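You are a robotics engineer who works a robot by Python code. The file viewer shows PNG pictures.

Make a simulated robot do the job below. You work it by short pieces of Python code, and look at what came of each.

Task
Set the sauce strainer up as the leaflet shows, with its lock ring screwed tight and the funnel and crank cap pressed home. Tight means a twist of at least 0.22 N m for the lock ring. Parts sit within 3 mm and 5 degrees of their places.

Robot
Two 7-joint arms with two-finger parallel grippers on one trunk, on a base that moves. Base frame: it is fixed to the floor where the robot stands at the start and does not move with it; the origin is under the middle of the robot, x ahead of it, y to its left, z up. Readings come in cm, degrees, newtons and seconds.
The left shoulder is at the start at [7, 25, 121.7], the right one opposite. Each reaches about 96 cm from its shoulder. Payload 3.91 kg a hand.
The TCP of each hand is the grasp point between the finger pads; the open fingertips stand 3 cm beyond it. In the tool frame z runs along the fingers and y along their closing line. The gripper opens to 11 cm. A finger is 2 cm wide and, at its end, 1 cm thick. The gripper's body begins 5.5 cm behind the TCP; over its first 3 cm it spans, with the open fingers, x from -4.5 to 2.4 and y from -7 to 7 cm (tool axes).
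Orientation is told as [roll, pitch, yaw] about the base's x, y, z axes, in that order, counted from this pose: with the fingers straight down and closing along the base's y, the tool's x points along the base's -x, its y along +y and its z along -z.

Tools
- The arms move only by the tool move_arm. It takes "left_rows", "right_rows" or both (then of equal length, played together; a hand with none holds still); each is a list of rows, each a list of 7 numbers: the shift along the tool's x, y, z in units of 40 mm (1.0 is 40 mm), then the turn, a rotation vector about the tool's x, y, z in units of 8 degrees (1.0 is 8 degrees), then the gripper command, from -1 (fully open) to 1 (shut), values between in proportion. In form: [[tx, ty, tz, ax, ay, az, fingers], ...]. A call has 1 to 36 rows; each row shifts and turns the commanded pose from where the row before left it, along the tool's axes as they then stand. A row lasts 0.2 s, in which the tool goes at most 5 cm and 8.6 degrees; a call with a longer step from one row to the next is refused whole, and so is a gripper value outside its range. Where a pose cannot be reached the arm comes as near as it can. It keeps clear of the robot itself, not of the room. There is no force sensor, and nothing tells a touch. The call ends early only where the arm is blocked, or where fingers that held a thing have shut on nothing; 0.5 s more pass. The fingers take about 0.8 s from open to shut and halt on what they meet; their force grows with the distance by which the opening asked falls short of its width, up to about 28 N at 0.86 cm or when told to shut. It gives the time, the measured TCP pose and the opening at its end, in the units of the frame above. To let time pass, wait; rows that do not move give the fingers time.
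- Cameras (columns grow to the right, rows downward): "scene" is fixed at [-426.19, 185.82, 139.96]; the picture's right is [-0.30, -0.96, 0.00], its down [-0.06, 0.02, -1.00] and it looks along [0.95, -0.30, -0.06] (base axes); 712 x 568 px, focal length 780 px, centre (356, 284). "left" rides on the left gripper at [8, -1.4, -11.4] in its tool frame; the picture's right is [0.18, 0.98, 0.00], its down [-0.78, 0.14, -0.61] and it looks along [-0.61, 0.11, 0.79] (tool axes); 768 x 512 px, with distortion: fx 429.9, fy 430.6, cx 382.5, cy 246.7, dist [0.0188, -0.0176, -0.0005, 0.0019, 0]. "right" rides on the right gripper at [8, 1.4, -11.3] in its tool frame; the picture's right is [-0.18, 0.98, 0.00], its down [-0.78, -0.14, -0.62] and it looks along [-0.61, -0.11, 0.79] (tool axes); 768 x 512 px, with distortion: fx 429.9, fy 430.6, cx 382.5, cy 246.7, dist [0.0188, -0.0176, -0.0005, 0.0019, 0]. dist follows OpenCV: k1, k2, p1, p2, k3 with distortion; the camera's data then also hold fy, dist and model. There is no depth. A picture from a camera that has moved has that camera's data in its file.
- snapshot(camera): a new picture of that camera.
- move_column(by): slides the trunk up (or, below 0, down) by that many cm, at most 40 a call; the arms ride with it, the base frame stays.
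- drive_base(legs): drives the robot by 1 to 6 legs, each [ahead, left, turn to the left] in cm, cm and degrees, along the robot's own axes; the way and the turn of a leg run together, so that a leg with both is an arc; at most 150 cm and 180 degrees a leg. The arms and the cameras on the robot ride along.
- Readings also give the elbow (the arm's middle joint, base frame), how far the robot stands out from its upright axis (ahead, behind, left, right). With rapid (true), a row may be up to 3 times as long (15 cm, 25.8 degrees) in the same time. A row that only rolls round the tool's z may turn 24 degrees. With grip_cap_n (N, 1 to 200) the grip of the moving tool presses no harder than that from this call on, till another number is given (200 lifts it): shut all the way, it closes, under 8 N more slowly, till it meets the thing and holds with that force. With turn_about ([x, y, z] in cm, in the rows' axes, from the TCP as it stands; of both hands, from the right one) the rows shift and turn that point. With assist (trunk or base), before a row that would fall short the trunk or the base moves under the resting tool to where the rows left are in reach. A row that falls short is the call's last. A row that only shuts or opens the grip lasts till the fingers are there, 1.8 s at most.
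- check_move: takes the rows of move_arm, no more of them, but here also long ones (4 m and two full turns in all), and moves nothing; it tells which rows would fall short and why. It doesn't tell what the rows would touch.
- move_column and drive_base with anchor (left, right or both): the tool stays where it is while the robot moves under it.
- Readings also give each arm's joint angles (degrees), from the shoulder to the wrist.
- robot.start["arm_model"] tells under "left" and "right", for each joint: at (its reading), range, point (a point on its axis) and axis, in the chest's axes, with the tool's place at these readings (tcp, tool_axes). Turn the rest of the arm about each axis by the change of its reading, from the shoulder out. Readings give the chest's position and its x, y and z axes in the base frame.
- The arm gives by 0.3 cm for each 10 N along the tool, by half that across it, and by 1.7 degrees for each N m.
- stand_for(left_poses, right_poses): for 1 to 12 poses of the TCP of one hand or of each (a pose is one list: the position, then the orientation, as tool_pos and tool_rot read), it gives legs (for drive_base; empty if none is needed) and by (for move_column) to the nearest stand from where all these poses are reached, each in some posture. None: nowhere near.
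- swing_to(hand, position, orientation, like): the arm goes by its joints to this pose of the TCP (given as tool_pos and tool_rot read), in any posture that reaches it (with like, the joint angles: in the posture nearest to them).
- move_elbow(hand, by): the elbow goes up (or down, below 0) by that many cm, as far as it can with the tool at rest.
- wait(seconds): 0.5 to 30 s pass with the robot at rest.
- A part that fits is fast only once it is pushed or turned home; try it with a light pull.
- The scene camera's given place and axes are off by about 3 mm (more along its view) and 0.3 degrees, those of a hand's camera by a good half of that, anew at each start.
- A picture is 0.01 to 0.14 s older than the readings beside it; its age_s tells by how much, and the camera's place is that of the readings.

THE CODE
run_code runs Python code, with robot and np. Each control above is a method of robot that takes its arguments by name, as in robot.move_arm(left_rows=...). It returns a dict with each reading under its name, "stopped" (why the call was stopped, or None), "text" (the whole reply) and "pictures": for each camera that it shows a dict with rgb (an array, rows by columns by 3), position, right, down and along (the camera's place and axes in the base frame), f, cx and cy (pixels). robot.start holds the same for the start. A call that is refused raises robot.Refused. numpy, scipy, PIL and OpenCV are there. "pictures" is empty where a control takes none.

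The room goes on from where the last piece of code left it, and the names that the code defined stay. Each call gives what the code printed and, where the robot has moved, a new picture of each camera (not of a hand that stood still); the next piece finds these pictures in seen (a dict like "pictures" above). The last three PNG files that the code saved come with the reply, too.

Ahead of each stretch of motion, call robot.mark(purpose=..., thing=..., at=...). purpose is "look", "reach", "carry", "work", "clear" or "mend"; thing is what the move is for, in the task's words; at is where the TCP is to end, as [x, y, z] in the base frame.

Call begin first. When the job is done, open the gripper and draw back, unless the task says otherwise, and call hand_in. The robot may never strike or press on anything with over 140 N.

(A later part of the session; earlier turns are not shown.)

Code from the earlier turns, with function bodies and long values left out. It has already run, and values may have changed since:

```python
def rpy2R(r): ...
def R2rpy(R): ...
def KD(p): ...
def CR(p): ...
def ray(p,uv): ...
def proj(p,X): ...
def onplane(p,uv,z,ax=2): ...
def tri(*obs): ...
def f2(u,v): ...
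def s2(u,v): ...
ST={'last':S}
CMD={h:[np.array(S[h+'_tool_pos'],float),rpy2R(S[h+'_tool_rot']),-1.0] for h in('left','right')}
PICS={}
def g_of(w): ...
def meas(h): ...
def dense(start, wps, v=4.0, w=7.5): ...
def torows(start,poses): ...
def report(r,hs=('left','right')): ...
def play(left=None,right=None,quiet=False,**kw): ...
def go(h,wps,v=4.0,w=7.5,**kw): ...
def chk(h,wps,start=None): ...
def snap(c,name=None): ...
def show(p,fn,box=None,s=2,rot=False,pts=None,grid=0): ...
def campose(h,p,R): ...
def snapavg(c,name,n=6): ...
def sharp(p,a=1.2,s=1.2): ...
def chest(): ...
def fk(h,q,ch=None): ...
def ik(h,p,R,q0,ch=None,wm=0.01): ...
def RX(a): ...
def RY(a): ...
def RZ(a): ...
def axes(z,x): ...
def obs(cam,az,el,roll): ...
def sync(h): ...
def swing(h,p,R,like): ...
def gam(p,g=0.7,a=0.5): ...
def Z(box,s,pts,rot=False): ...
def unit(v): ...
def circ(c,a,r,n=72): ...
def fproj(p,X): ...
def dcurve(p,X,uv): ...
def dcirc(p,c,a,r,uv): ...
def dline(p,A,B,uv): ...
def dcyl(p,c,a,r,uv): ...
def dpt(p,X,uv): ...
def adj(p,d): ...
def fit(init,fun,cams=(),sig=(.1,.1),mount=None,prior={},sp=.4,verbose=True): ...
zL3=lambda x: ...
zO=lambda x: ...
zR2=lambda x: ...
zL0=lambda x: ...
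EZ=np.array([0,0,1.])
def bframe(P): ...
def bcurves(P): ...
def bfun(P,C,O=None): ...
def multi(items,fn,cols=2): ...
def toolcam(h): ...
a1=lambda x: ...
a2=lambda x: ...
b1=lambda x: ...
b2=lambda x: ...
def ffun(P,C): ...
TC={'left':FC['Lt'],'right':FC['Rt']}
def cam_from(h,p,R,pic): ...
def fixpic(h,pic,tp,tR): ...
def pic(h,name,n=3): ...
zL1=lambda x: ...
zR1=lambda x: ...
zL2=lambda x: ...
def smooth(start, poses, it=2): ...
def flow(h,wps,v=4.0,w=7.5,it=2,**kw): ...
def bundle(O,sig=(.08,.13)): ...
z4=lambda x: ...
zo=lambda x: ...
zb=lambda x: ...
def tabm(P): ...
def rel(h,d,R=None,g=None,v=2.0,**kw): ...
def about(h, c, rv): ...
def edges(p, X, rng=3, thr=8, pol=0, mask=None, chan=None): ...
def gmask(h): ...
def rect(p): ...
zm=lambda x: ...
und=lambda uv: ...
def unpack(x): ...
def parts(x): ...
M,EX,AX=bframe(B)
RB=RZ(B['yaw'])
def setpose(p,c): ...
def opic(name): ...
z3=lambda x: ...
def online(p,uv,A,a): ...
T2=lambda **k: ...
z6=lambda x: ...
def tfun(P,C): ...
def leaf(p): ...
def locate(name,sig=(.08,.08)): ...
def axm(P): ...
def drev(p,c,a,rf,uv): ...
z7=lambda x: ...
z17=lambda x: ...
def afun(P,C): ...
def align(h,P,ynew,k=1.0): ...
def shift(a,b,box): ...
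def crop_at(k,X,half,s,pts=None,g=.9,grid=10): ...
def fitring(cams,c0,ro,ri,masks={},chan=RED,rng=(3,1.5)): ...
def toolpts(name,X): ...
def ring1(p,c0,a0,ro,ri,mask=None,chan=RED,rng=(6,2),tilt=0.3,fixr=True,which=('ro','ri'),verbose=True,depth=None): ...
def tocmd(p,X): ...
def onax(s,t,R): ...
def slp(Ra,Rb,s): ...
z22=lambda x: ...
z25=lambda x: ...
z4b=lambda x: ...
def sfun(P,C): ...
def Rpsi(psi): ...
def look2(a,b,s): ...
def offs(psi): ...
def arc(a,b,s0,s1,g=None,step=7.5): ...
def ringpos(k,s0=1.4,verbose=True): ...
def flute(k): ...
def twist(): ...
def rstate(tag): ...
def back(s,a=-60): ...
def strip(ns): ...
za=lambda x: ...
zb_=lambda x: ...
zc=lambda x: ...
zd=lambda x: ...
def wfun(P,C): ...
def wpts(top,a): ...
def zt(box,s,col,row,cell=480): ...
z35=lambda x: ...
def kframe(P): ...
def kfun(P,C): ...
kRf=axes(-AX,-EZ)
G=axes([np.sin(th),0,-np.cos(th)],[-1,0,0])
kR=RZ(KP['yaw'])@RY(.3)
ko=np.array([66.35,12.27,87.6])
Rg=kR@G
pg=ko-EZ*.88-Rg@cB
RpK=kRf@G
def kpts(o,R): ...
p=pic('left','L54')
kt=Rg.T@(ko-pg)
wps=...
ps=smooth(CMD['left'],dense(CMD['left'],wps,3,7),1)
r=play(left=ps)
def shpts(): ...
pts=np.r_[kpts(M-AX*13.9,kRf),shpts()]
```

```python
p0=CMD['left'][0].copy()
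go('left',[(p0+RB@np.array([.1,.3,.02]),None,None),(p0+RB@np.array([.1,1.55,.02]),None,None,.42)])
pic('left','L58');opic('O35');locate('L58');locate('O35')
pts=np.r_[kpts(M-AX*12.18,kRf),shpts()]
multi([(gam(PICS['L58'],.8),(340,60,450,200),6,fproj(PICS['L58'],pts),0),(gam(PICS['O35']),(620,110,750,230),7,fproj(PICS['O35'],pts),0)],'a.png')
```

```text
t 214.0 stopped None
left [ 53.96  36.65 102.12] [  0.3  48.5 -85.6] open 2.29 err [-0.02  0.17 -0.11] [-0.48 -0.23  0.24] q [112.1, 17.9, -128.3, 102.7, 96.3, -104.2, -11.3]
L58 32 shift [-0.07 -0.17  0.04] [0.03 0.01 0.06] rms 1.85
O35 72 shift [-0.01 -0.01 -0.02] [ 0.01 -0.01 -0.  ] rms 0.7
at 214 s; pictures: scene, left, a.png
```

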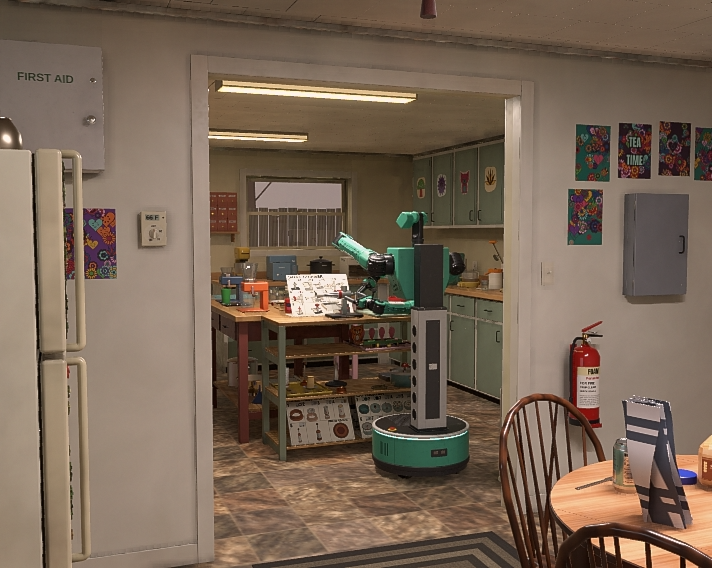

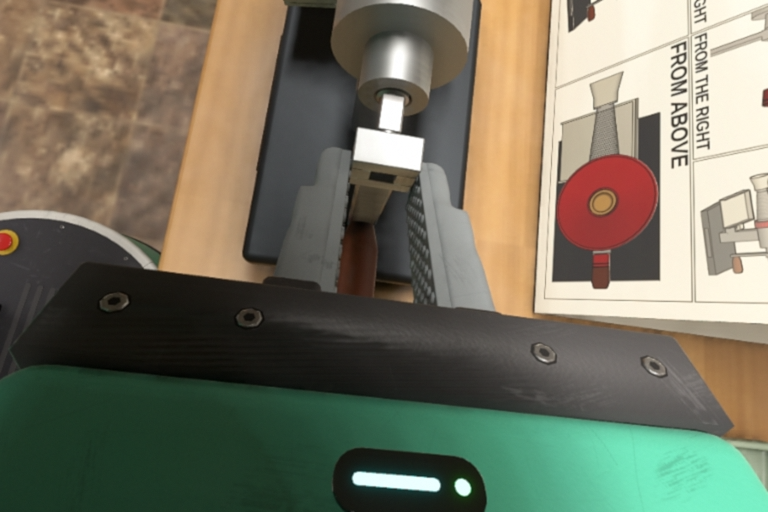

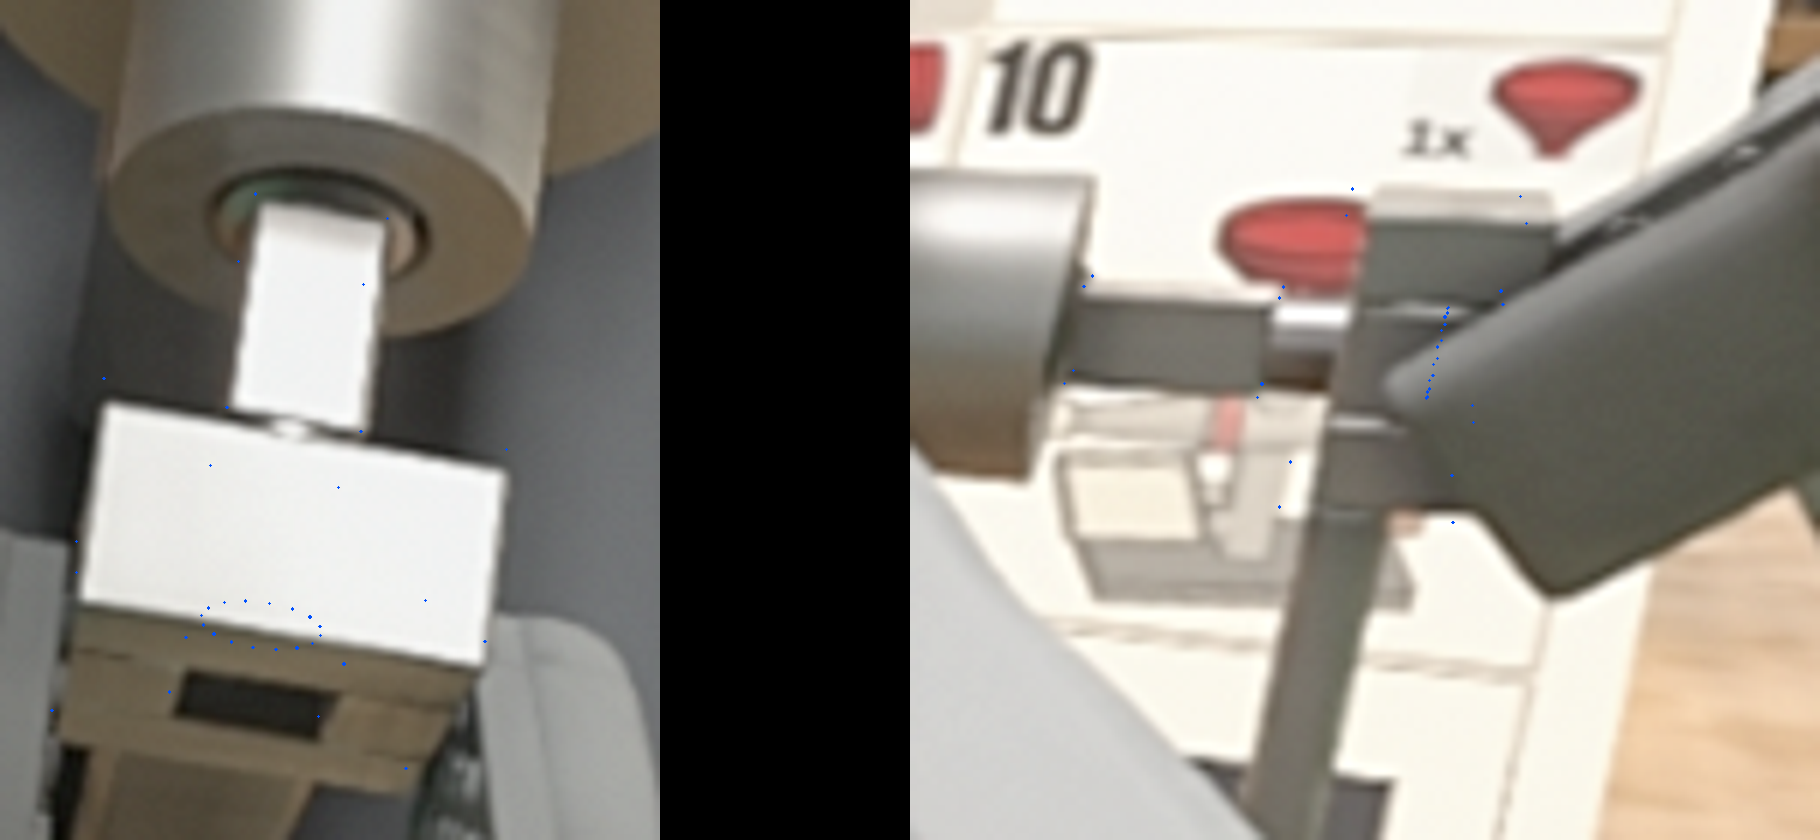

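```python
import inspect
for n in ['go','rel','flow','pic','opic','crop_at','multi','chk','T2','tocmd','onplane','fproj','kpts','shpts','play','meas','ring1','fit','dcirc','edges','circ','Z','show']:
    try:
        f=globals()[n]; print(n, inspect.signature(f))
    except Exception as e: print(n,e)
print(CMD['left'], meas('left'))
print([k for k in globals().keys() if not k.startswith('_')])
print(list(PICS.keys()))
```

```text
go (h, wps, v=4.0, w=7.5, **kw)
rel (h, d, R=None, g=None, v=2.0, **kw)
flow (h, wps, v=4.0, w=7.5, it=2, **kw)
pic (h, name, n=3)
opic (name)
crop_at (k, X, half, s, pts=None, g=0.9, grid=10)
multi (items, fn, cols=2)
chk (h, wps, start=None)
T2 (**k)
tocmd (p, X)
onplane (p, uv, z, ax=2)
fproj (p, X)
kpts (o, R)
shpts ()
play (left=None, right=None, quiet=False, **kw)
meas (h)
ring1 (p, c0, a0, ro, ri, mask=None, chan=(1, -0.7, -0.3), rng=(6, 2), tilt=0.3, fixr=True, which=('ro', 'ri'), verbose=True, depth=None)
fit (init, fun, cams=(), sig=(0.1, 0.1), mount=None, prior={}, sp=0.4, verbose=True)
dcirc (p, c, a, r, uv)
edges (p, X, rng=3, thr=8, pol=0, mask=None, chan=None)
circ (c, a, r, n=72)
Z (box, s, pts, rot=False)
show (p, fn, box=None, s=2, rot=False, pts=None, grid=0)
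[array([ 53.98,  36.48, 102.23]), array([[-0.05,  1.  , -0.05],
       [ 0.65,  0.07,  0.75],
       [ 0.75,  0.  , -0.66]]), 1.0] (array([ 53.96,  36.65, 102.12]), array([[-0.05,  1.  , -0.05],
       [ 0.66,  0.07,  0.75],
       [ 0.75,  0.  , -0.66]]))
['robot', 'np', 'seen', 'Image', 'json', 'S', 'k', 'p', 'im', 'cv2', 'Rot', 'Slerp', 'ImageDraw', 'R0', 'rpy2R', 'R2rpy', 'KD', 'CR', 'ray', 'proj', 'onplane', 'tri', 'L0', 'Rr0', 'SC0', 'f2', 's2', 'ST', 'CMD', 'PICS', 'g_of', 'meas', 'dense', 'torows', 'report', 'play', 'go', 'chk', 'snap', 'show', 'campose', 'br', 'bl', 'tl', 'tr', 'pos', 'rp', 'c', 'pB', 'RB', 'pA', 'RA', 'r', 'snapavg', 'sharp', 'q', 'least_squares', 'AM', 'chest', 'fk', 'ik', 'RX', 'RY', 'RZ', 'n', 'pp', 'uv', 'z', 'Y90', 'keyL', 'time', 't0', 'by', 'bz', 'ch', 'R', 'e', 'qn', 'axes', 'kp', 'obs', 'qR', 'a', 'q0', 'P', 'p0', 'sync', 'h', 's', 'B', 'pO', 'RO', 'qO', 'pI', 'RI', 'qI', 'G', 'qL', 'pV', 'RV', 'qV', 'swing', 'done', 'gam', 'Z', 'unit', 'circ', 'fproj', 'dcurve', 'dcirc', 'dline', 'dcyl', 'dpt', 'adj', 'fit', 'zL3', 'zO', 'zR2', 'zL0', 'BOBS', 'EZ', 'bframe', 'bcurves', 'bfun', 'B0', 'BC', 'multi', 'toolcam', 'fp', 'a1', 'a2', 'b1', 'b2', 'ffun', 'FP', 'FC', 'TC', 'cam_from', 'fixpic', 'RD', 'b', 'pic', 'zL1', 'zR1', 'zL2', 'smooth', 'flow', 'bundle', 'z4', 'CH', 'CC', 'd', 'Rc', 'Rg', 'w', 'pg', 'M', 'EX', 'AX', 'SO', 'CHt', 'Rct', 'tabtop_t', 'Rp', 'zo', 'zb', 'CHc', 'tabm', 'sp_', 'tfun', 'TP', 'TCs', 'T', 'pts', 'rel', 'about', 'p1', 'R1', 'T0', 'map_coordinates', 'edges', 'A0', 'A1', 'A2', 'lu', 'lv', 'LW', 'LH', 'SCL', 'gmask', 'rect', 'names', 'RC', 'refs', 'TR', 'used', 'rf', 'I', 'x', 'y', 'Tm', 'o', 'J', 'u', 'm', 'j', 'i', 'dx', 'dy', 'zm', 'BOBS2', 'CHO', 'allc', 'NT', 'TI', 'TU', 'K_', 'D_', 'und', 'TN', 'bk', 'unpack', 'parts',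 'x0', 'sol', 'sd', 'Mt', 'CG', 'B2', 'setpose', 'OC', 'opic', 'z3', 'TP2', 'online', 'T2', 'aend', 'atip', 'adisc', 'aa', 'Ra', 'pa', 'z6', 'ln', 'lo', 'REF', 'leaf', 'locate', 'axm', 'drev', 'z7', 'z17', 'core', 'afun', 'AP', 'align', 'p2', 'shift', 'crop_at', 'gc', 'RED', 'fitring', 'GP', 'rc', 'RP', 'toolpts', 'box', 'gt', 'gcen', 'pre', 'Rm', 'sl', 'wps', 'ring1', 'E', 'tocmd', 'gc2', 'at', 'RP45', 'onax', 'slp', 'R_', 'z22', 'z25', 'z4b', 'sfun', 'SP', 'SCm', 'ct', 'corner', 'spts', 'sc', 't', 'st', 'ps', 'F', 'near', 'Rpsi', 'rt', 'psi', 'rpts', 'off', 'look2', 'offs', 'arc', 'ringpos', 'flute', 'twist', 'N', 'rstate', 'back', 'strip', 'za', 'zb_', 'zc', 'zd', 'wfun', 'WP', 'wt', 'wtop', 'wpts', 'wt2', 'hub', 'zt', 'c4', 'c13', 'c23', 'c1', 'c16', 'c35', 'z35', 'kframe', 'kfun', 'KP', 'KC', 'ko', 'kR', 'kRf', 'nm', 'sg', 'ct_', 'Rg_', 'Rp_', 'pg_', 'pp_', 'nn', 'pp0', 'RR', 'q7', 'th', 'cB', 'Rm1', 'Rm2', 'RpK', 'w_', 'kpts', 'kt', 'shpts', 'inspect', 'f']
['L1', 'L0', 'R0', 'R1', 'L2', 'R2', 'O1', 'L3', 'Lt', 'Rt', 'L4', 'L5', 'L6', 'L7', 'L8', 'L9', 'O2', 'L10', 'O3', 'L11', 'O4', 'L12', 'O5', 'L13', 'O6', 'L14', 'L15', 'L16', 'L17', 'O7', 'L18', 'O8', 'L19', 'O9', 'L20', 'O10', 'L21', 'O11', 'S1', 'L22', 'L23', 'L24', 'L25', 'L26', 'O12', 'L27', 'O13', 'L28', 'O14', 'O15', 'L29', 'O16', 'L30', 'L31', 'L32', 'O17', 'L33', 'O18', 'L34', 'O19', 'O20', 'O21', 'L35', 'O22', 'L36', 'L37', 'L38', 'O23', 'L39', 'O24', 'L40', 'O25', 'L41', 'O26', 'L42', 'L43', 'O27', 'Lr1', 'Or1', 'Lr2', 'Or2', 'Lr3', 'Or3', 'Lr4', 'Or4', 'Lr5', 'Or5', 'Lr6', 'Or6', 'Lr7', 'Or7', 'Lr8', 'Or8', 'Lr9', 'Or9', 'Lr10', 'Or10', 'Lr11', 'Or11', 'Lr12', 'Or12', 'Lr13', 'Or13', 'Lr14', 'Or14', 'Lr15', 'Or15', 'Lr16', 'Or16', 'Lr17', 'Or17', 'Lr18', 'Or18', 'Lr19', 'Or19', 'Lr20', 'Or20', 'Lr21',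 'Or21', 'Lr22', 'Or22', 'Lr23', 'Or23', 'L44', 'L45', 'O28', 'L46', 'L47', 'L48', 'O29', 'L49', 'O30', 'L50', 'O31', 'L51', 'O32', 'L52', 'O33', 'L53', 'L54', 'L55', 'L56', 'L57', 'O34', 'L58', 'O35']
at 214 s; pictures: none, as the robot has not moved
```

```python
p=pic('left','L59'); o=opic('O36')
multi([(gam(PICS['L59']),(0,0,768,512),1.3,None,0),(gam(PICS['O36']),(0,0,768,512),1.3,None,0)],'a.png',1)
print(M,AX,EX,EZ)
```

```text
[ 52.9   50.83 101.  ] [-0.07  1.    0.  ] [1.   0.07 0.  ] [0. 0. 1.]
at 214 s; pictures: a.png
```

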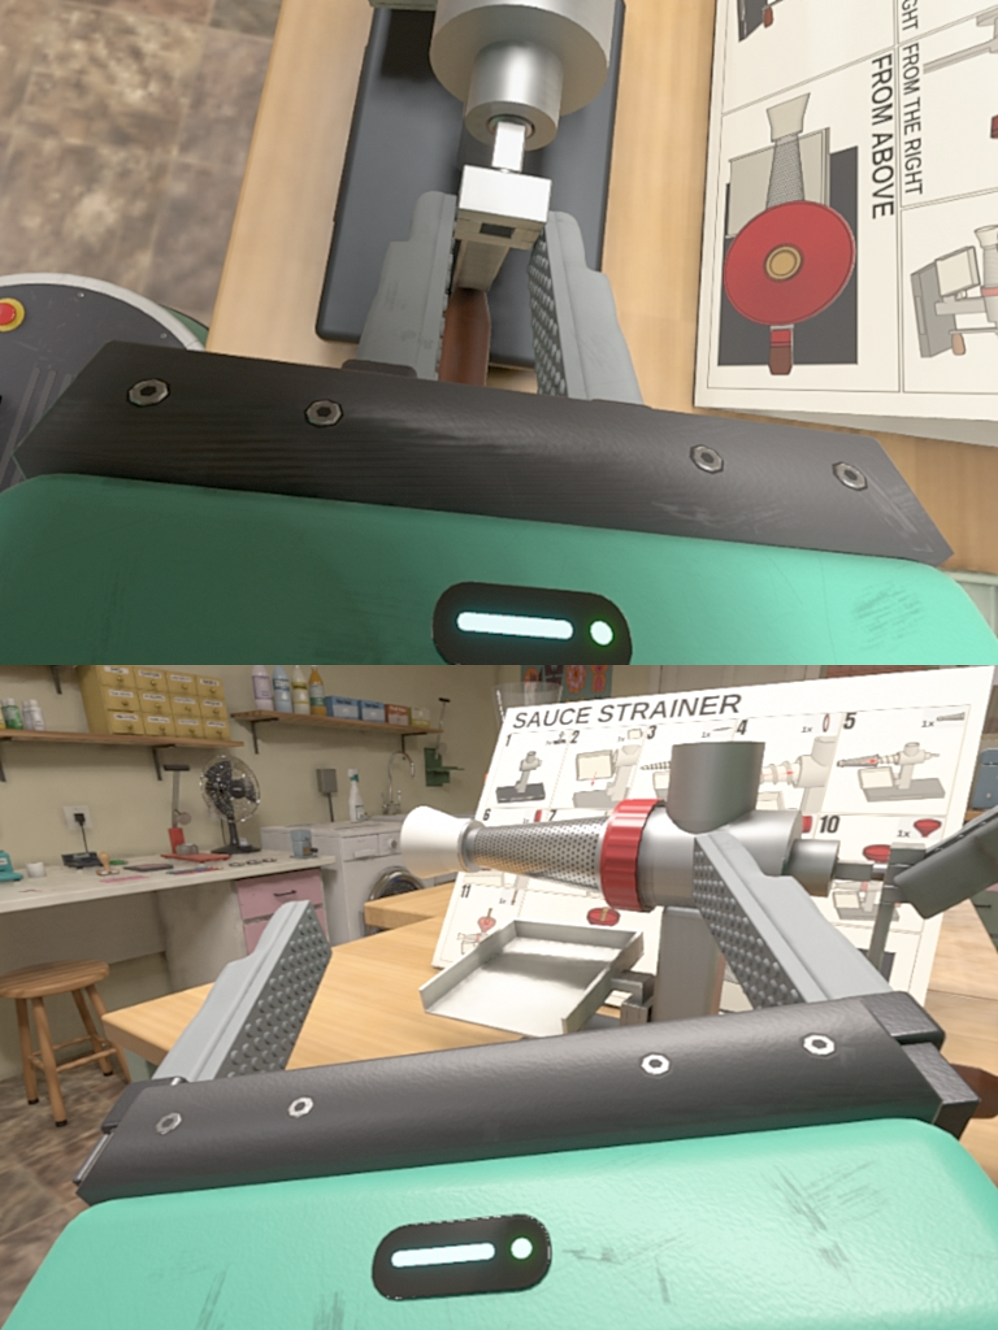

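```python
a=meas('left')[0].copy()
robot.mark(purpose='work',thing='crank',at=list(map(float,a+AX*1.8)))
rel('left',(0,1.0,0),v=.4)
b=meas('left')[0]; print((b-a)@EX,(b-a)@AX,(b-a)[2])
p=pic('left','L60'); o=opic('O37')
multi([(gam(PICS['L59']),(300,50,480,220),3,None,0),(gam(PICS['L60']),(300,50,480,220),3,None,0),(gam(PICS['O36']),(588,80,768,250),3,None,0),(gam(PICS['O37']),(588,80,768,250),3,None,0)],'a.png',2)
```

```text
t 215.1 stopped None
left [ 53.81  37.54 102.22] [ -0.1  48.9 -86.1] open 2.29 err [-0.1   0.06 -0.01] [-0.1   0.06  0.04] q [112.3, 19.0, -128.8, 103.2, 95.7, -104.3, -12.0]
-0.08854222201527193 0.8981983494310145 0.09999999999999432
at 215 s; pictures: scene, left, a.png
```

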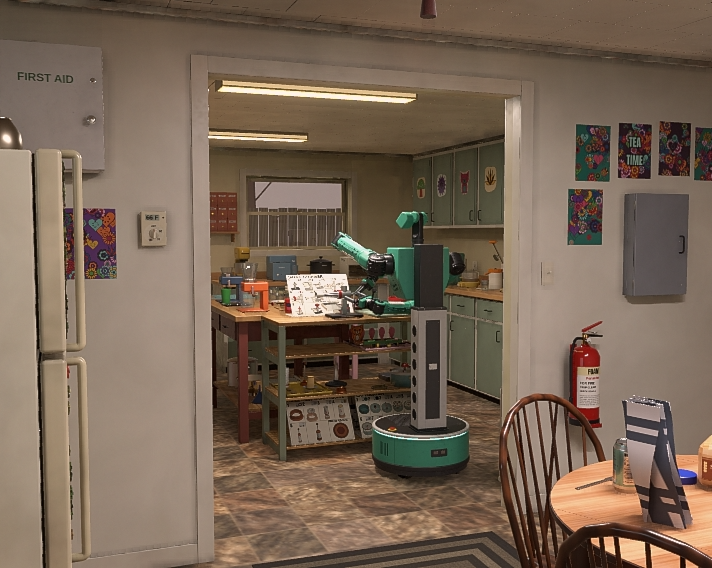

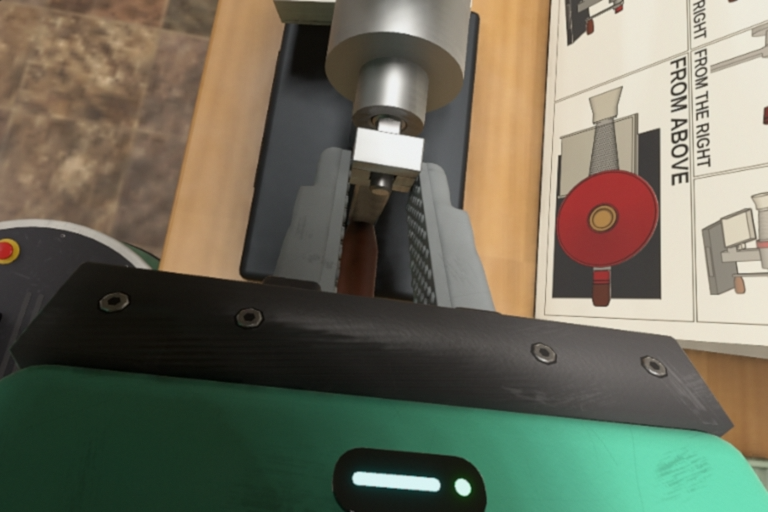

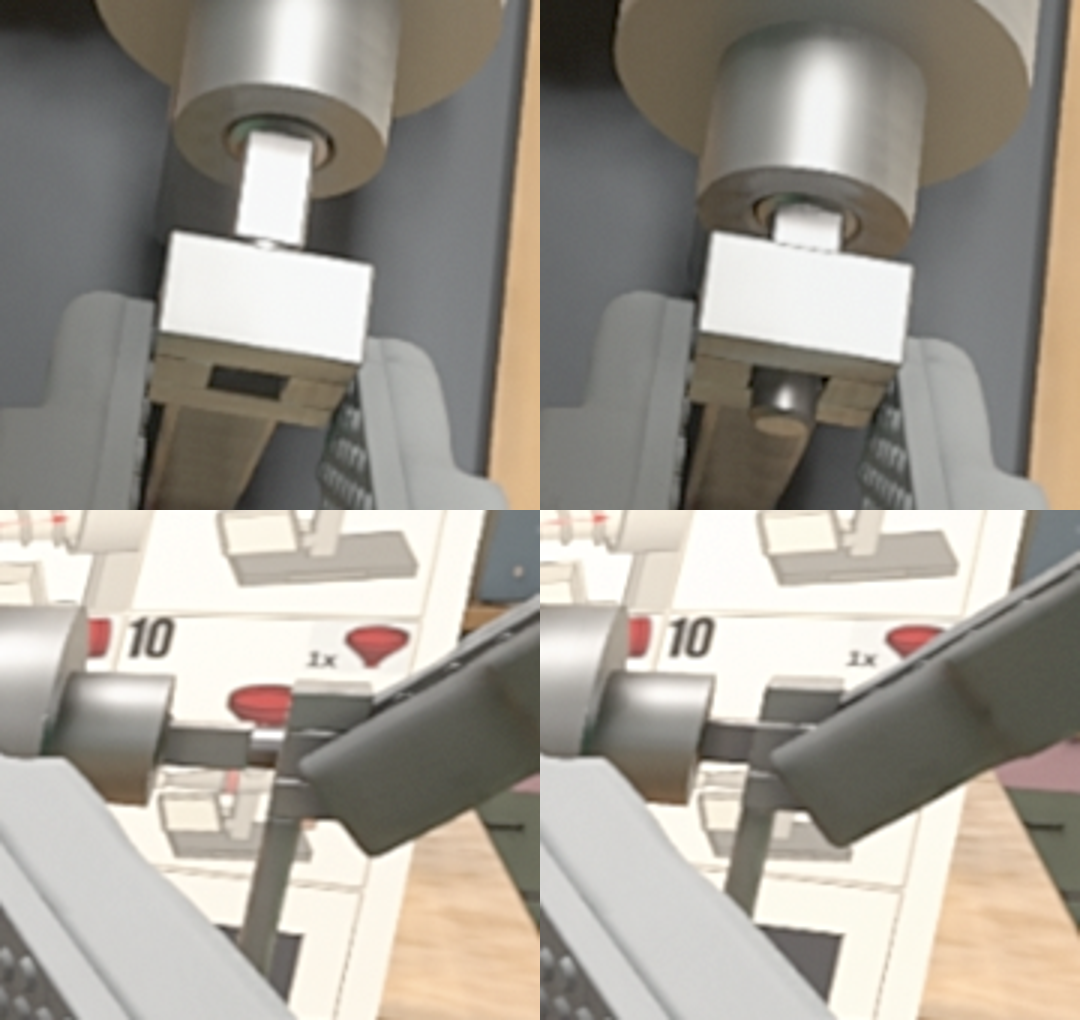

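```python
rel('left',(0,0.95,0),v=.4)
b=meas('left')[0]; print((b-a)@EX,(b-a)@AX,(b-a)[2])
p=pic('left','L61'); o=opic('O38')
multi([(gam(PICS['L60']),(300,50,480,220),3,None,0),(gam(PICS['L61']),(300,50,480,220),3,None,0),(gam(PICS['O37']),(588,80,768,250),3,None,0),(gam(PICS['O38']),(588,80,768,250),3,None,0)],'a.png',2)
```

```text
t 216.0 stopped None
left [ 53.76  38.37 102.12] [ -0.4  48.6 -86.1] open 2.29 err [-0.09 -0.05 -0.11] [-0.42  0.24  0.26] q [112.6, 20.4, -129.1, 104.0, 95.1, -104.0, -12.5]
-0.08143976450645708 1.7296726756115246 0.0
at 216 s; pictures: scene, left, a.png
```

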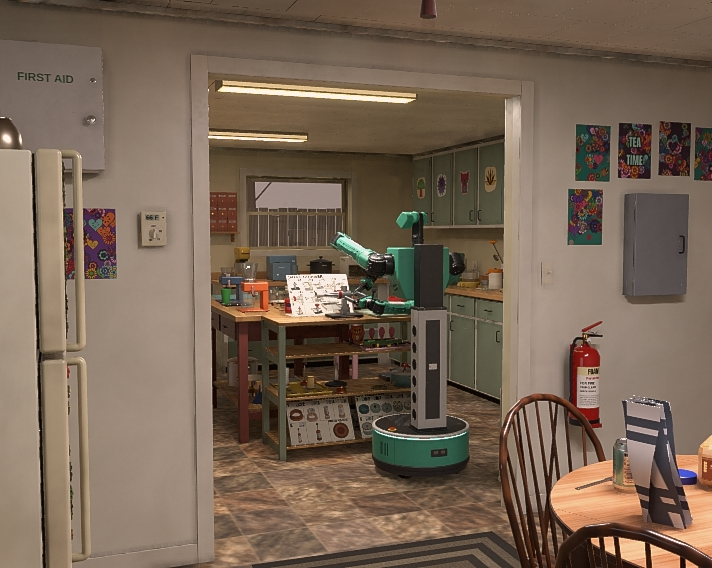

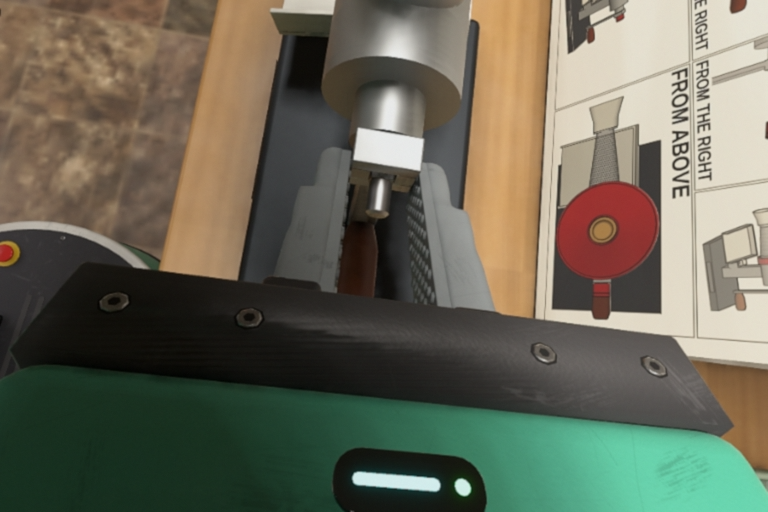

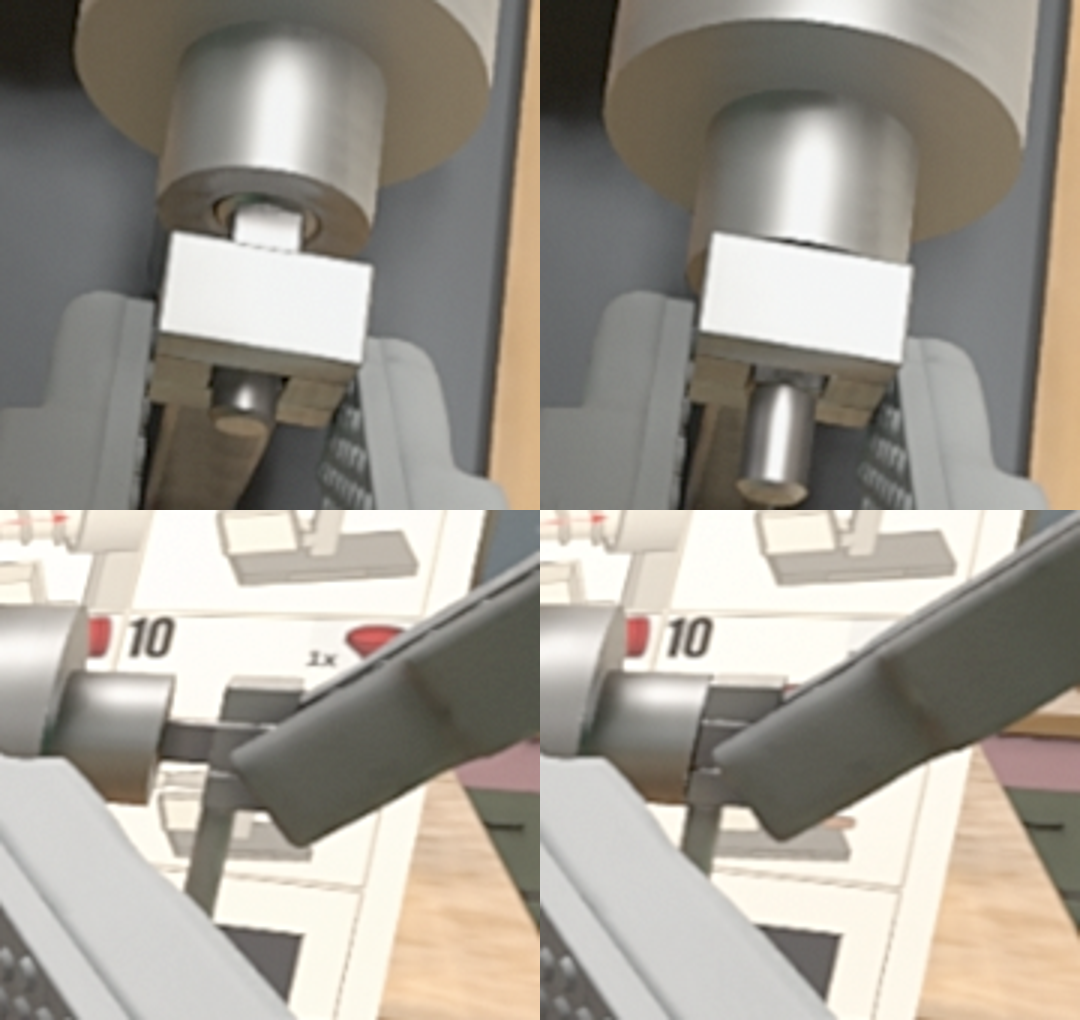

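```python
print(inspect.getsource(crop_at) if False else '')
X=np.array([47.6,26.3,88.0])
cands=[]
for k,p in PICS.items():
    if 'tp' not in p and k[0]!='O': pass
    try:
        uv=np.array(fproj(p,X)).ravel()
    except Exception as e:
        continue
    d=X-np.array(p['position'])
    if d@np.array(p['along'])>0 and 15<uv[0]<753 and 15<uv[1]<290 and (d@np.array(p['along']))/np.linalg.norm(d)>0.65:
        cands.append((k,uv.round(0),round(np.linalg.norm(d),1),np.array(p['position']).round(1)))
for c in cands: print(c)
```

```text
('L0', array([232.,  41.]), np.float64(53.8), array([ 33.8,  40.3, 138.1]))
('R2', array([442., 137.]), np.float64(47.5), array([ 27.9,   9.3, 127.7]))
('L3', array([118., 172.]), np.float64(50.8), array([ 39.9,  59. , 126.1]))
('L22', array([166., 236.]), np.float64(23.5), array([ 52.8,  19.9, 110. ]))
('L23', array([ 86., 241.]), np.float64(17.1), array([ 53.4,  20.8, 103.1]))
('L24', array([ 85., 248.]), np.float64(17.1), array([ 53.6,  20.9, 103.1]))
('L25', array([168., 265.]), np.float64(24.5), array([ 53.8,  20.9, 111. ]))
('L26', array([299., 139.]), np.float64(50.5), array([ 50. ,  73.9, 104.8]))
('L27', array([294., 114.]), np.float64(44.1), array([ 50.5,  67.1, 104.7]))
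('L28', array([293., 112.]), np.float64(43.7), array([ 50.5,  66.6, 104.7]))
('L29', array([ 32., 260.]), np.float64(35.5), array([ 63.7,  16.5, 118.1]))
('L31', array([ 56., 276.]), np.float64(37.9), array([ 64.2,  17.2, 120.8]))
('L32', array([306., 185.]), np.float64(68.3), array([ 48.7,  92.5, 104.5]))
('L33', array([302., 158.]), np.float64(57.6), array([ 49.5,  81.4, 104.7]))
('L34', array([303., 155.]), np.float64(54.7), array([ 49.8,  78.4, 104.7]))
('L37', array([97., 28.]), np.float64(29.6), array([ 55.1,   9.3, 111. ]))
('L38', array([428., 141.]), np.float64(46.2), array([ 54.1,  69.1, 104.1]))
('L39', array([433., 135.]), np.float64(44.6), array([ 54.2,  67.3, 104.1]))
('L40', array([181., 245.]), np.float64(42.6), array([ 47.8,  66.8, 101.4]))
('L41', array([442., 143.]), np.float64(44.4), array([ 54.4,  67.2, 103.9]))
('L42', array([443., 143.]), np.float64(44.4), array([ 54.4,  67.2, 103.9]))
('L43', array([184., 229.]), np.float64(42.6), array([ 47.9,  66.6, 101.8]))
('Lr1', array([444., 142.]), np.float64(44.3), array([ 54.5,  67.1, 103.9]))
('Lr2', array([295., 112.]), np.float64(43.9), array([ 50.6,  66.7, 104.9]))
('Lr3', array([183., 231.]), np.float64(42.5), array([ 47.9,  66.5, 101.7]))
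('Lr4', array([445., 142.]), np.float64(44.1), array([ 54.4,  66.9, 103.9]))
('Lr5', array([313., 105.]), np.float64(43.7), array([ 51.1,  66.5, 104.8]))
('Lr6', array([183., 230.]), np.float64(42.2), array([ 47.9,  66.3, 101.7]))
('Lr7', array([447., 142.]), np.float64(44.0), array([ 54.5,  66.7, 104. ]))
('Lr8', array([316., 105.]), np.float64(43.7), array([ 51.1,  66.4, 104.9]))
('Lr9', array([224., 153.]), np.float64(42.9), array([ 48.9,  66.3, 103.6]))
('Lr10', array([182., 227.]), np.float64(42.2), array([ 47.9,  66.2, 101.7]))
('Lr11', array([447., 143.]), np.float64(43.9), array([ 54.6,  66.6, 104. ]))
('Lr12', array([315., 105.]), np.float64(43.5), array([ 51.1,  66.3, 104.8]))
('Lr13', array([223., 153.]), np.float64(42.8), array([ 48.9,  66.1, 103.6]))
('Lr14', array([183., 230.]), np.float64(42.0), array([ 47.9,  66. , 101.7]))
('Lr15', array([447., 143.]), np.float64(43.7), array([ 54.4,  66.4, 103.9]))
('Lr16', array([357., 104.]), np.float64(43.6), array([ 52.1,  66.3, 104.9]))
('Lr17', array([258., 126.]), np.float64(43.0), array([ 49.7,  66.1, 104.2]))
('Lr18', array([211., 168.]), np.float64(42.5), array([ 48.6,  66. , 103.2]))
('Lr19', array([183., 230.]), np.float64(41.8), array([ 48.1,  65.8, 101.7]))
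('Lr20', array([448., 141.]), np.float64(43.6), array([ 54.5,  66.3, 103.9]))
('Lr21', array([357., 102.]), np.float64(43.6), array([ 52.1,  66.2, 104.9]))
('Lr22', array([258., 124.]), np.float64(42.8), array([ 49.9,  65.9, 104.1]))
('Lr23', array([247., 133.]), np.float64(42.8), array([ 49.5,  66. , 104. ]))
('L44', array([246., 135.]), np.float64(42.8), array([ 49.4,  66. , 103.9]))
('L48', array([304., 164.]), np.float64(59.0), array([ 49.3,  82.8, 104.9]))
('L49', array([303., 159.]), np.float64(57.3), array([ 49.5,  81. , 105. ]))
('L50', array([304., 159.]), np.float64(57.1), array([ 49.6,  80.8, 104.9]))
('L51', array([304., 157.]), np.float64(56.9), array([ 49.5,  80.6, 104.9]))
at 216 s; pictures: none, as the robot has not moved
```

```python
its=[]
BX={}
for k,half,s in [('L22',45,6),('L23',54,5),('L25',45,6),('L29',30,9),('L37',34,8),('R2',22,12)]:
    uv=np.array(fproj(PICS[k],X)).ravel()
    u0=int(max(0,uv[0]-half)); v0=int(max(0,uv[1]-half))
    BX[k]=((u0,v0,u0+2*half,v0+2*half),s)
    its.append((gam(PICS[k]),BX[k][0],s,None,0))
multi(its,'a.png',3); print(BX)
```

```text
{'L22': ((120, 190, 210, 280), 6), 'L23': ((32, 187, 140, 295), 5), 'L25': ((122, 219, 212, 309), 6), 'L29': ((1, 229, 61, 289), 9), 'L37': ((63, 0, 131, 68), 8), 'R2': ((419, 114, 463, 158), 12)}
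at 216 s; pictures: a.png
```

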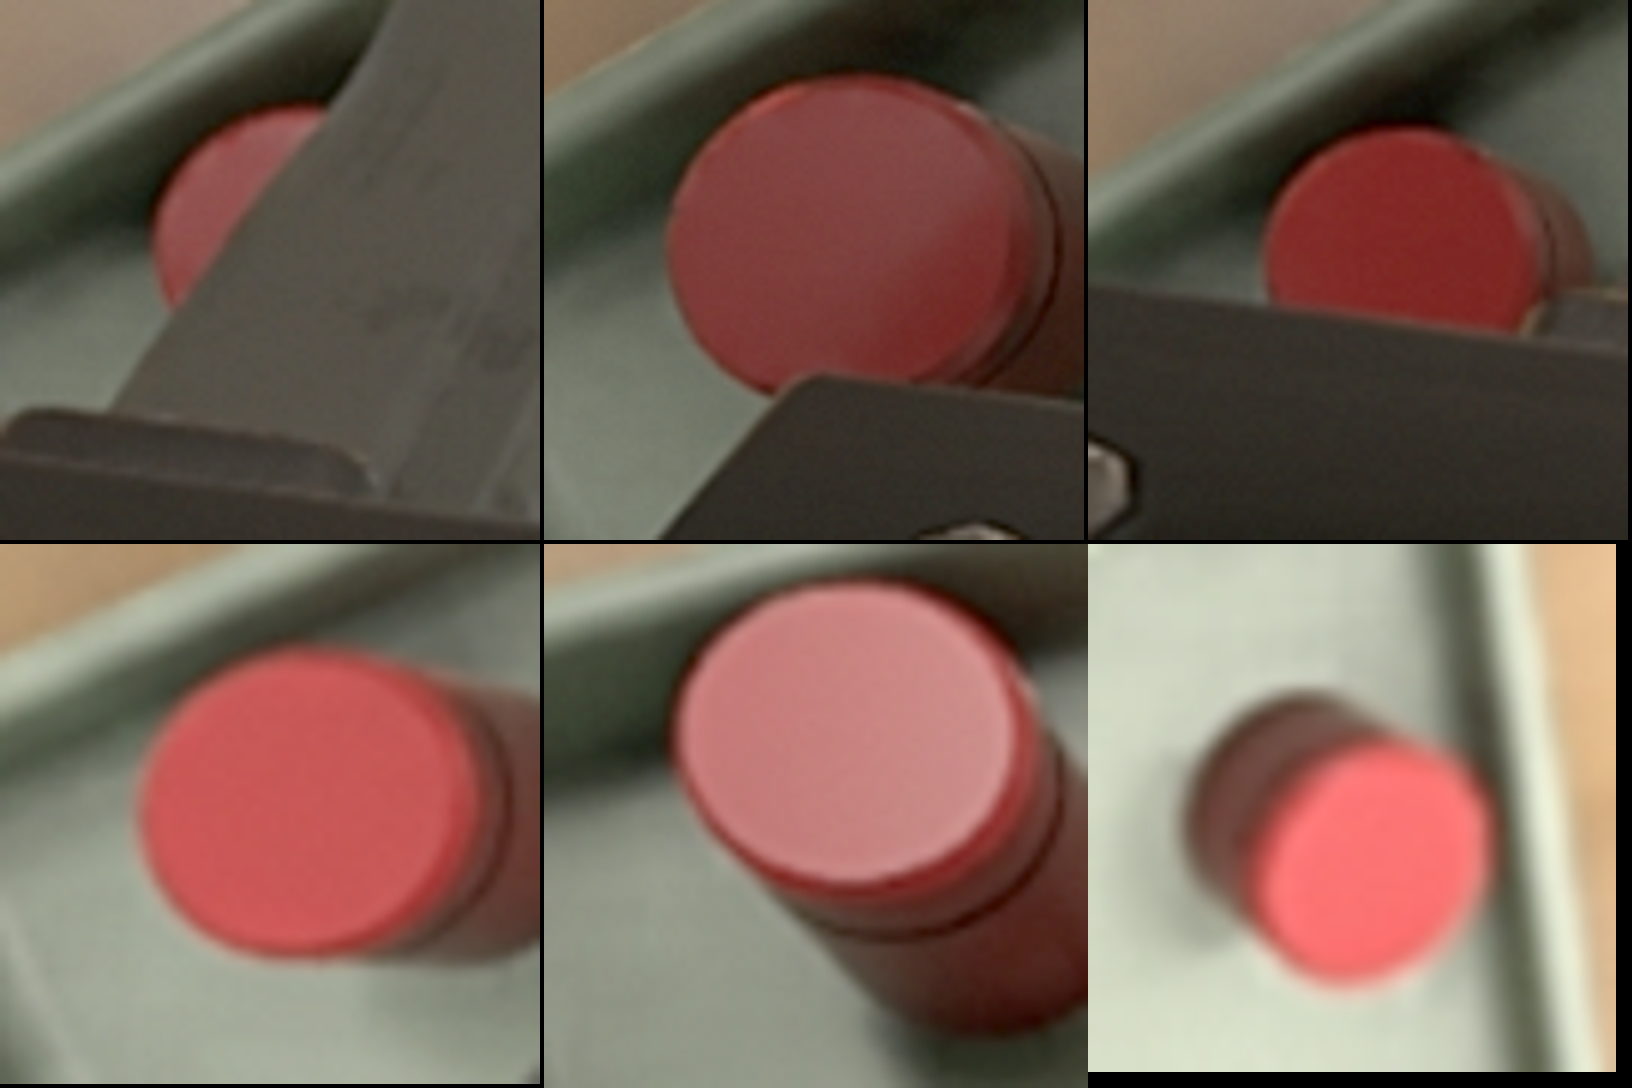

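```python
def zz(k,u,v): return np.array(Z(BX[k][0][:2],BX[k][1],[(u,v)])).ravel()
ctop=T2(L23=zz('L23',294,243),L25=zz('L25',305,248),L29=zz('L29',297,258),L37=zz('L37',302,193),R2=zz('R2',290,321))
print(ctop)
ctop=np.array(ctop[0] if isinstance(ctop,tuple) else ctop)
its=[]
for k,half,s in [('L23',68,4),('L25',45,6),('L29',38,7),('L37',45,6),('R2',22,12),('L0',22,12)]:
    uv=np.array(fproj(PICS[k],ctop-EZ*.8)).ravel()
    u0=int(max(0,uv[0]-half)); v0=int(max(0,uv[1]-half))
    P3=np.vstack([circ(ctop,EZ,1.0,24),circ(ctop-EZ*.6,EZ,1.1,24),circ(ctop-EZ*2,EZ,1.1,24)])
    its.append((gam(PICS[k]),(u0,v0,u0+2*half,v0+2*half),s,fproj(PICS[k],P3),0))
multi(its,'a.png',3)
show(gam(PICS['R2']),'b.png',s=2)
show(gam(PICS['L56']),'c.png',s=2)
```

```text
(array([47.9 , 26.33, 88.24]), [0.02, 0.07, 0.04, 0.02, 0.05])
at 216 s; pictures: a.png, b.png, c.png
```

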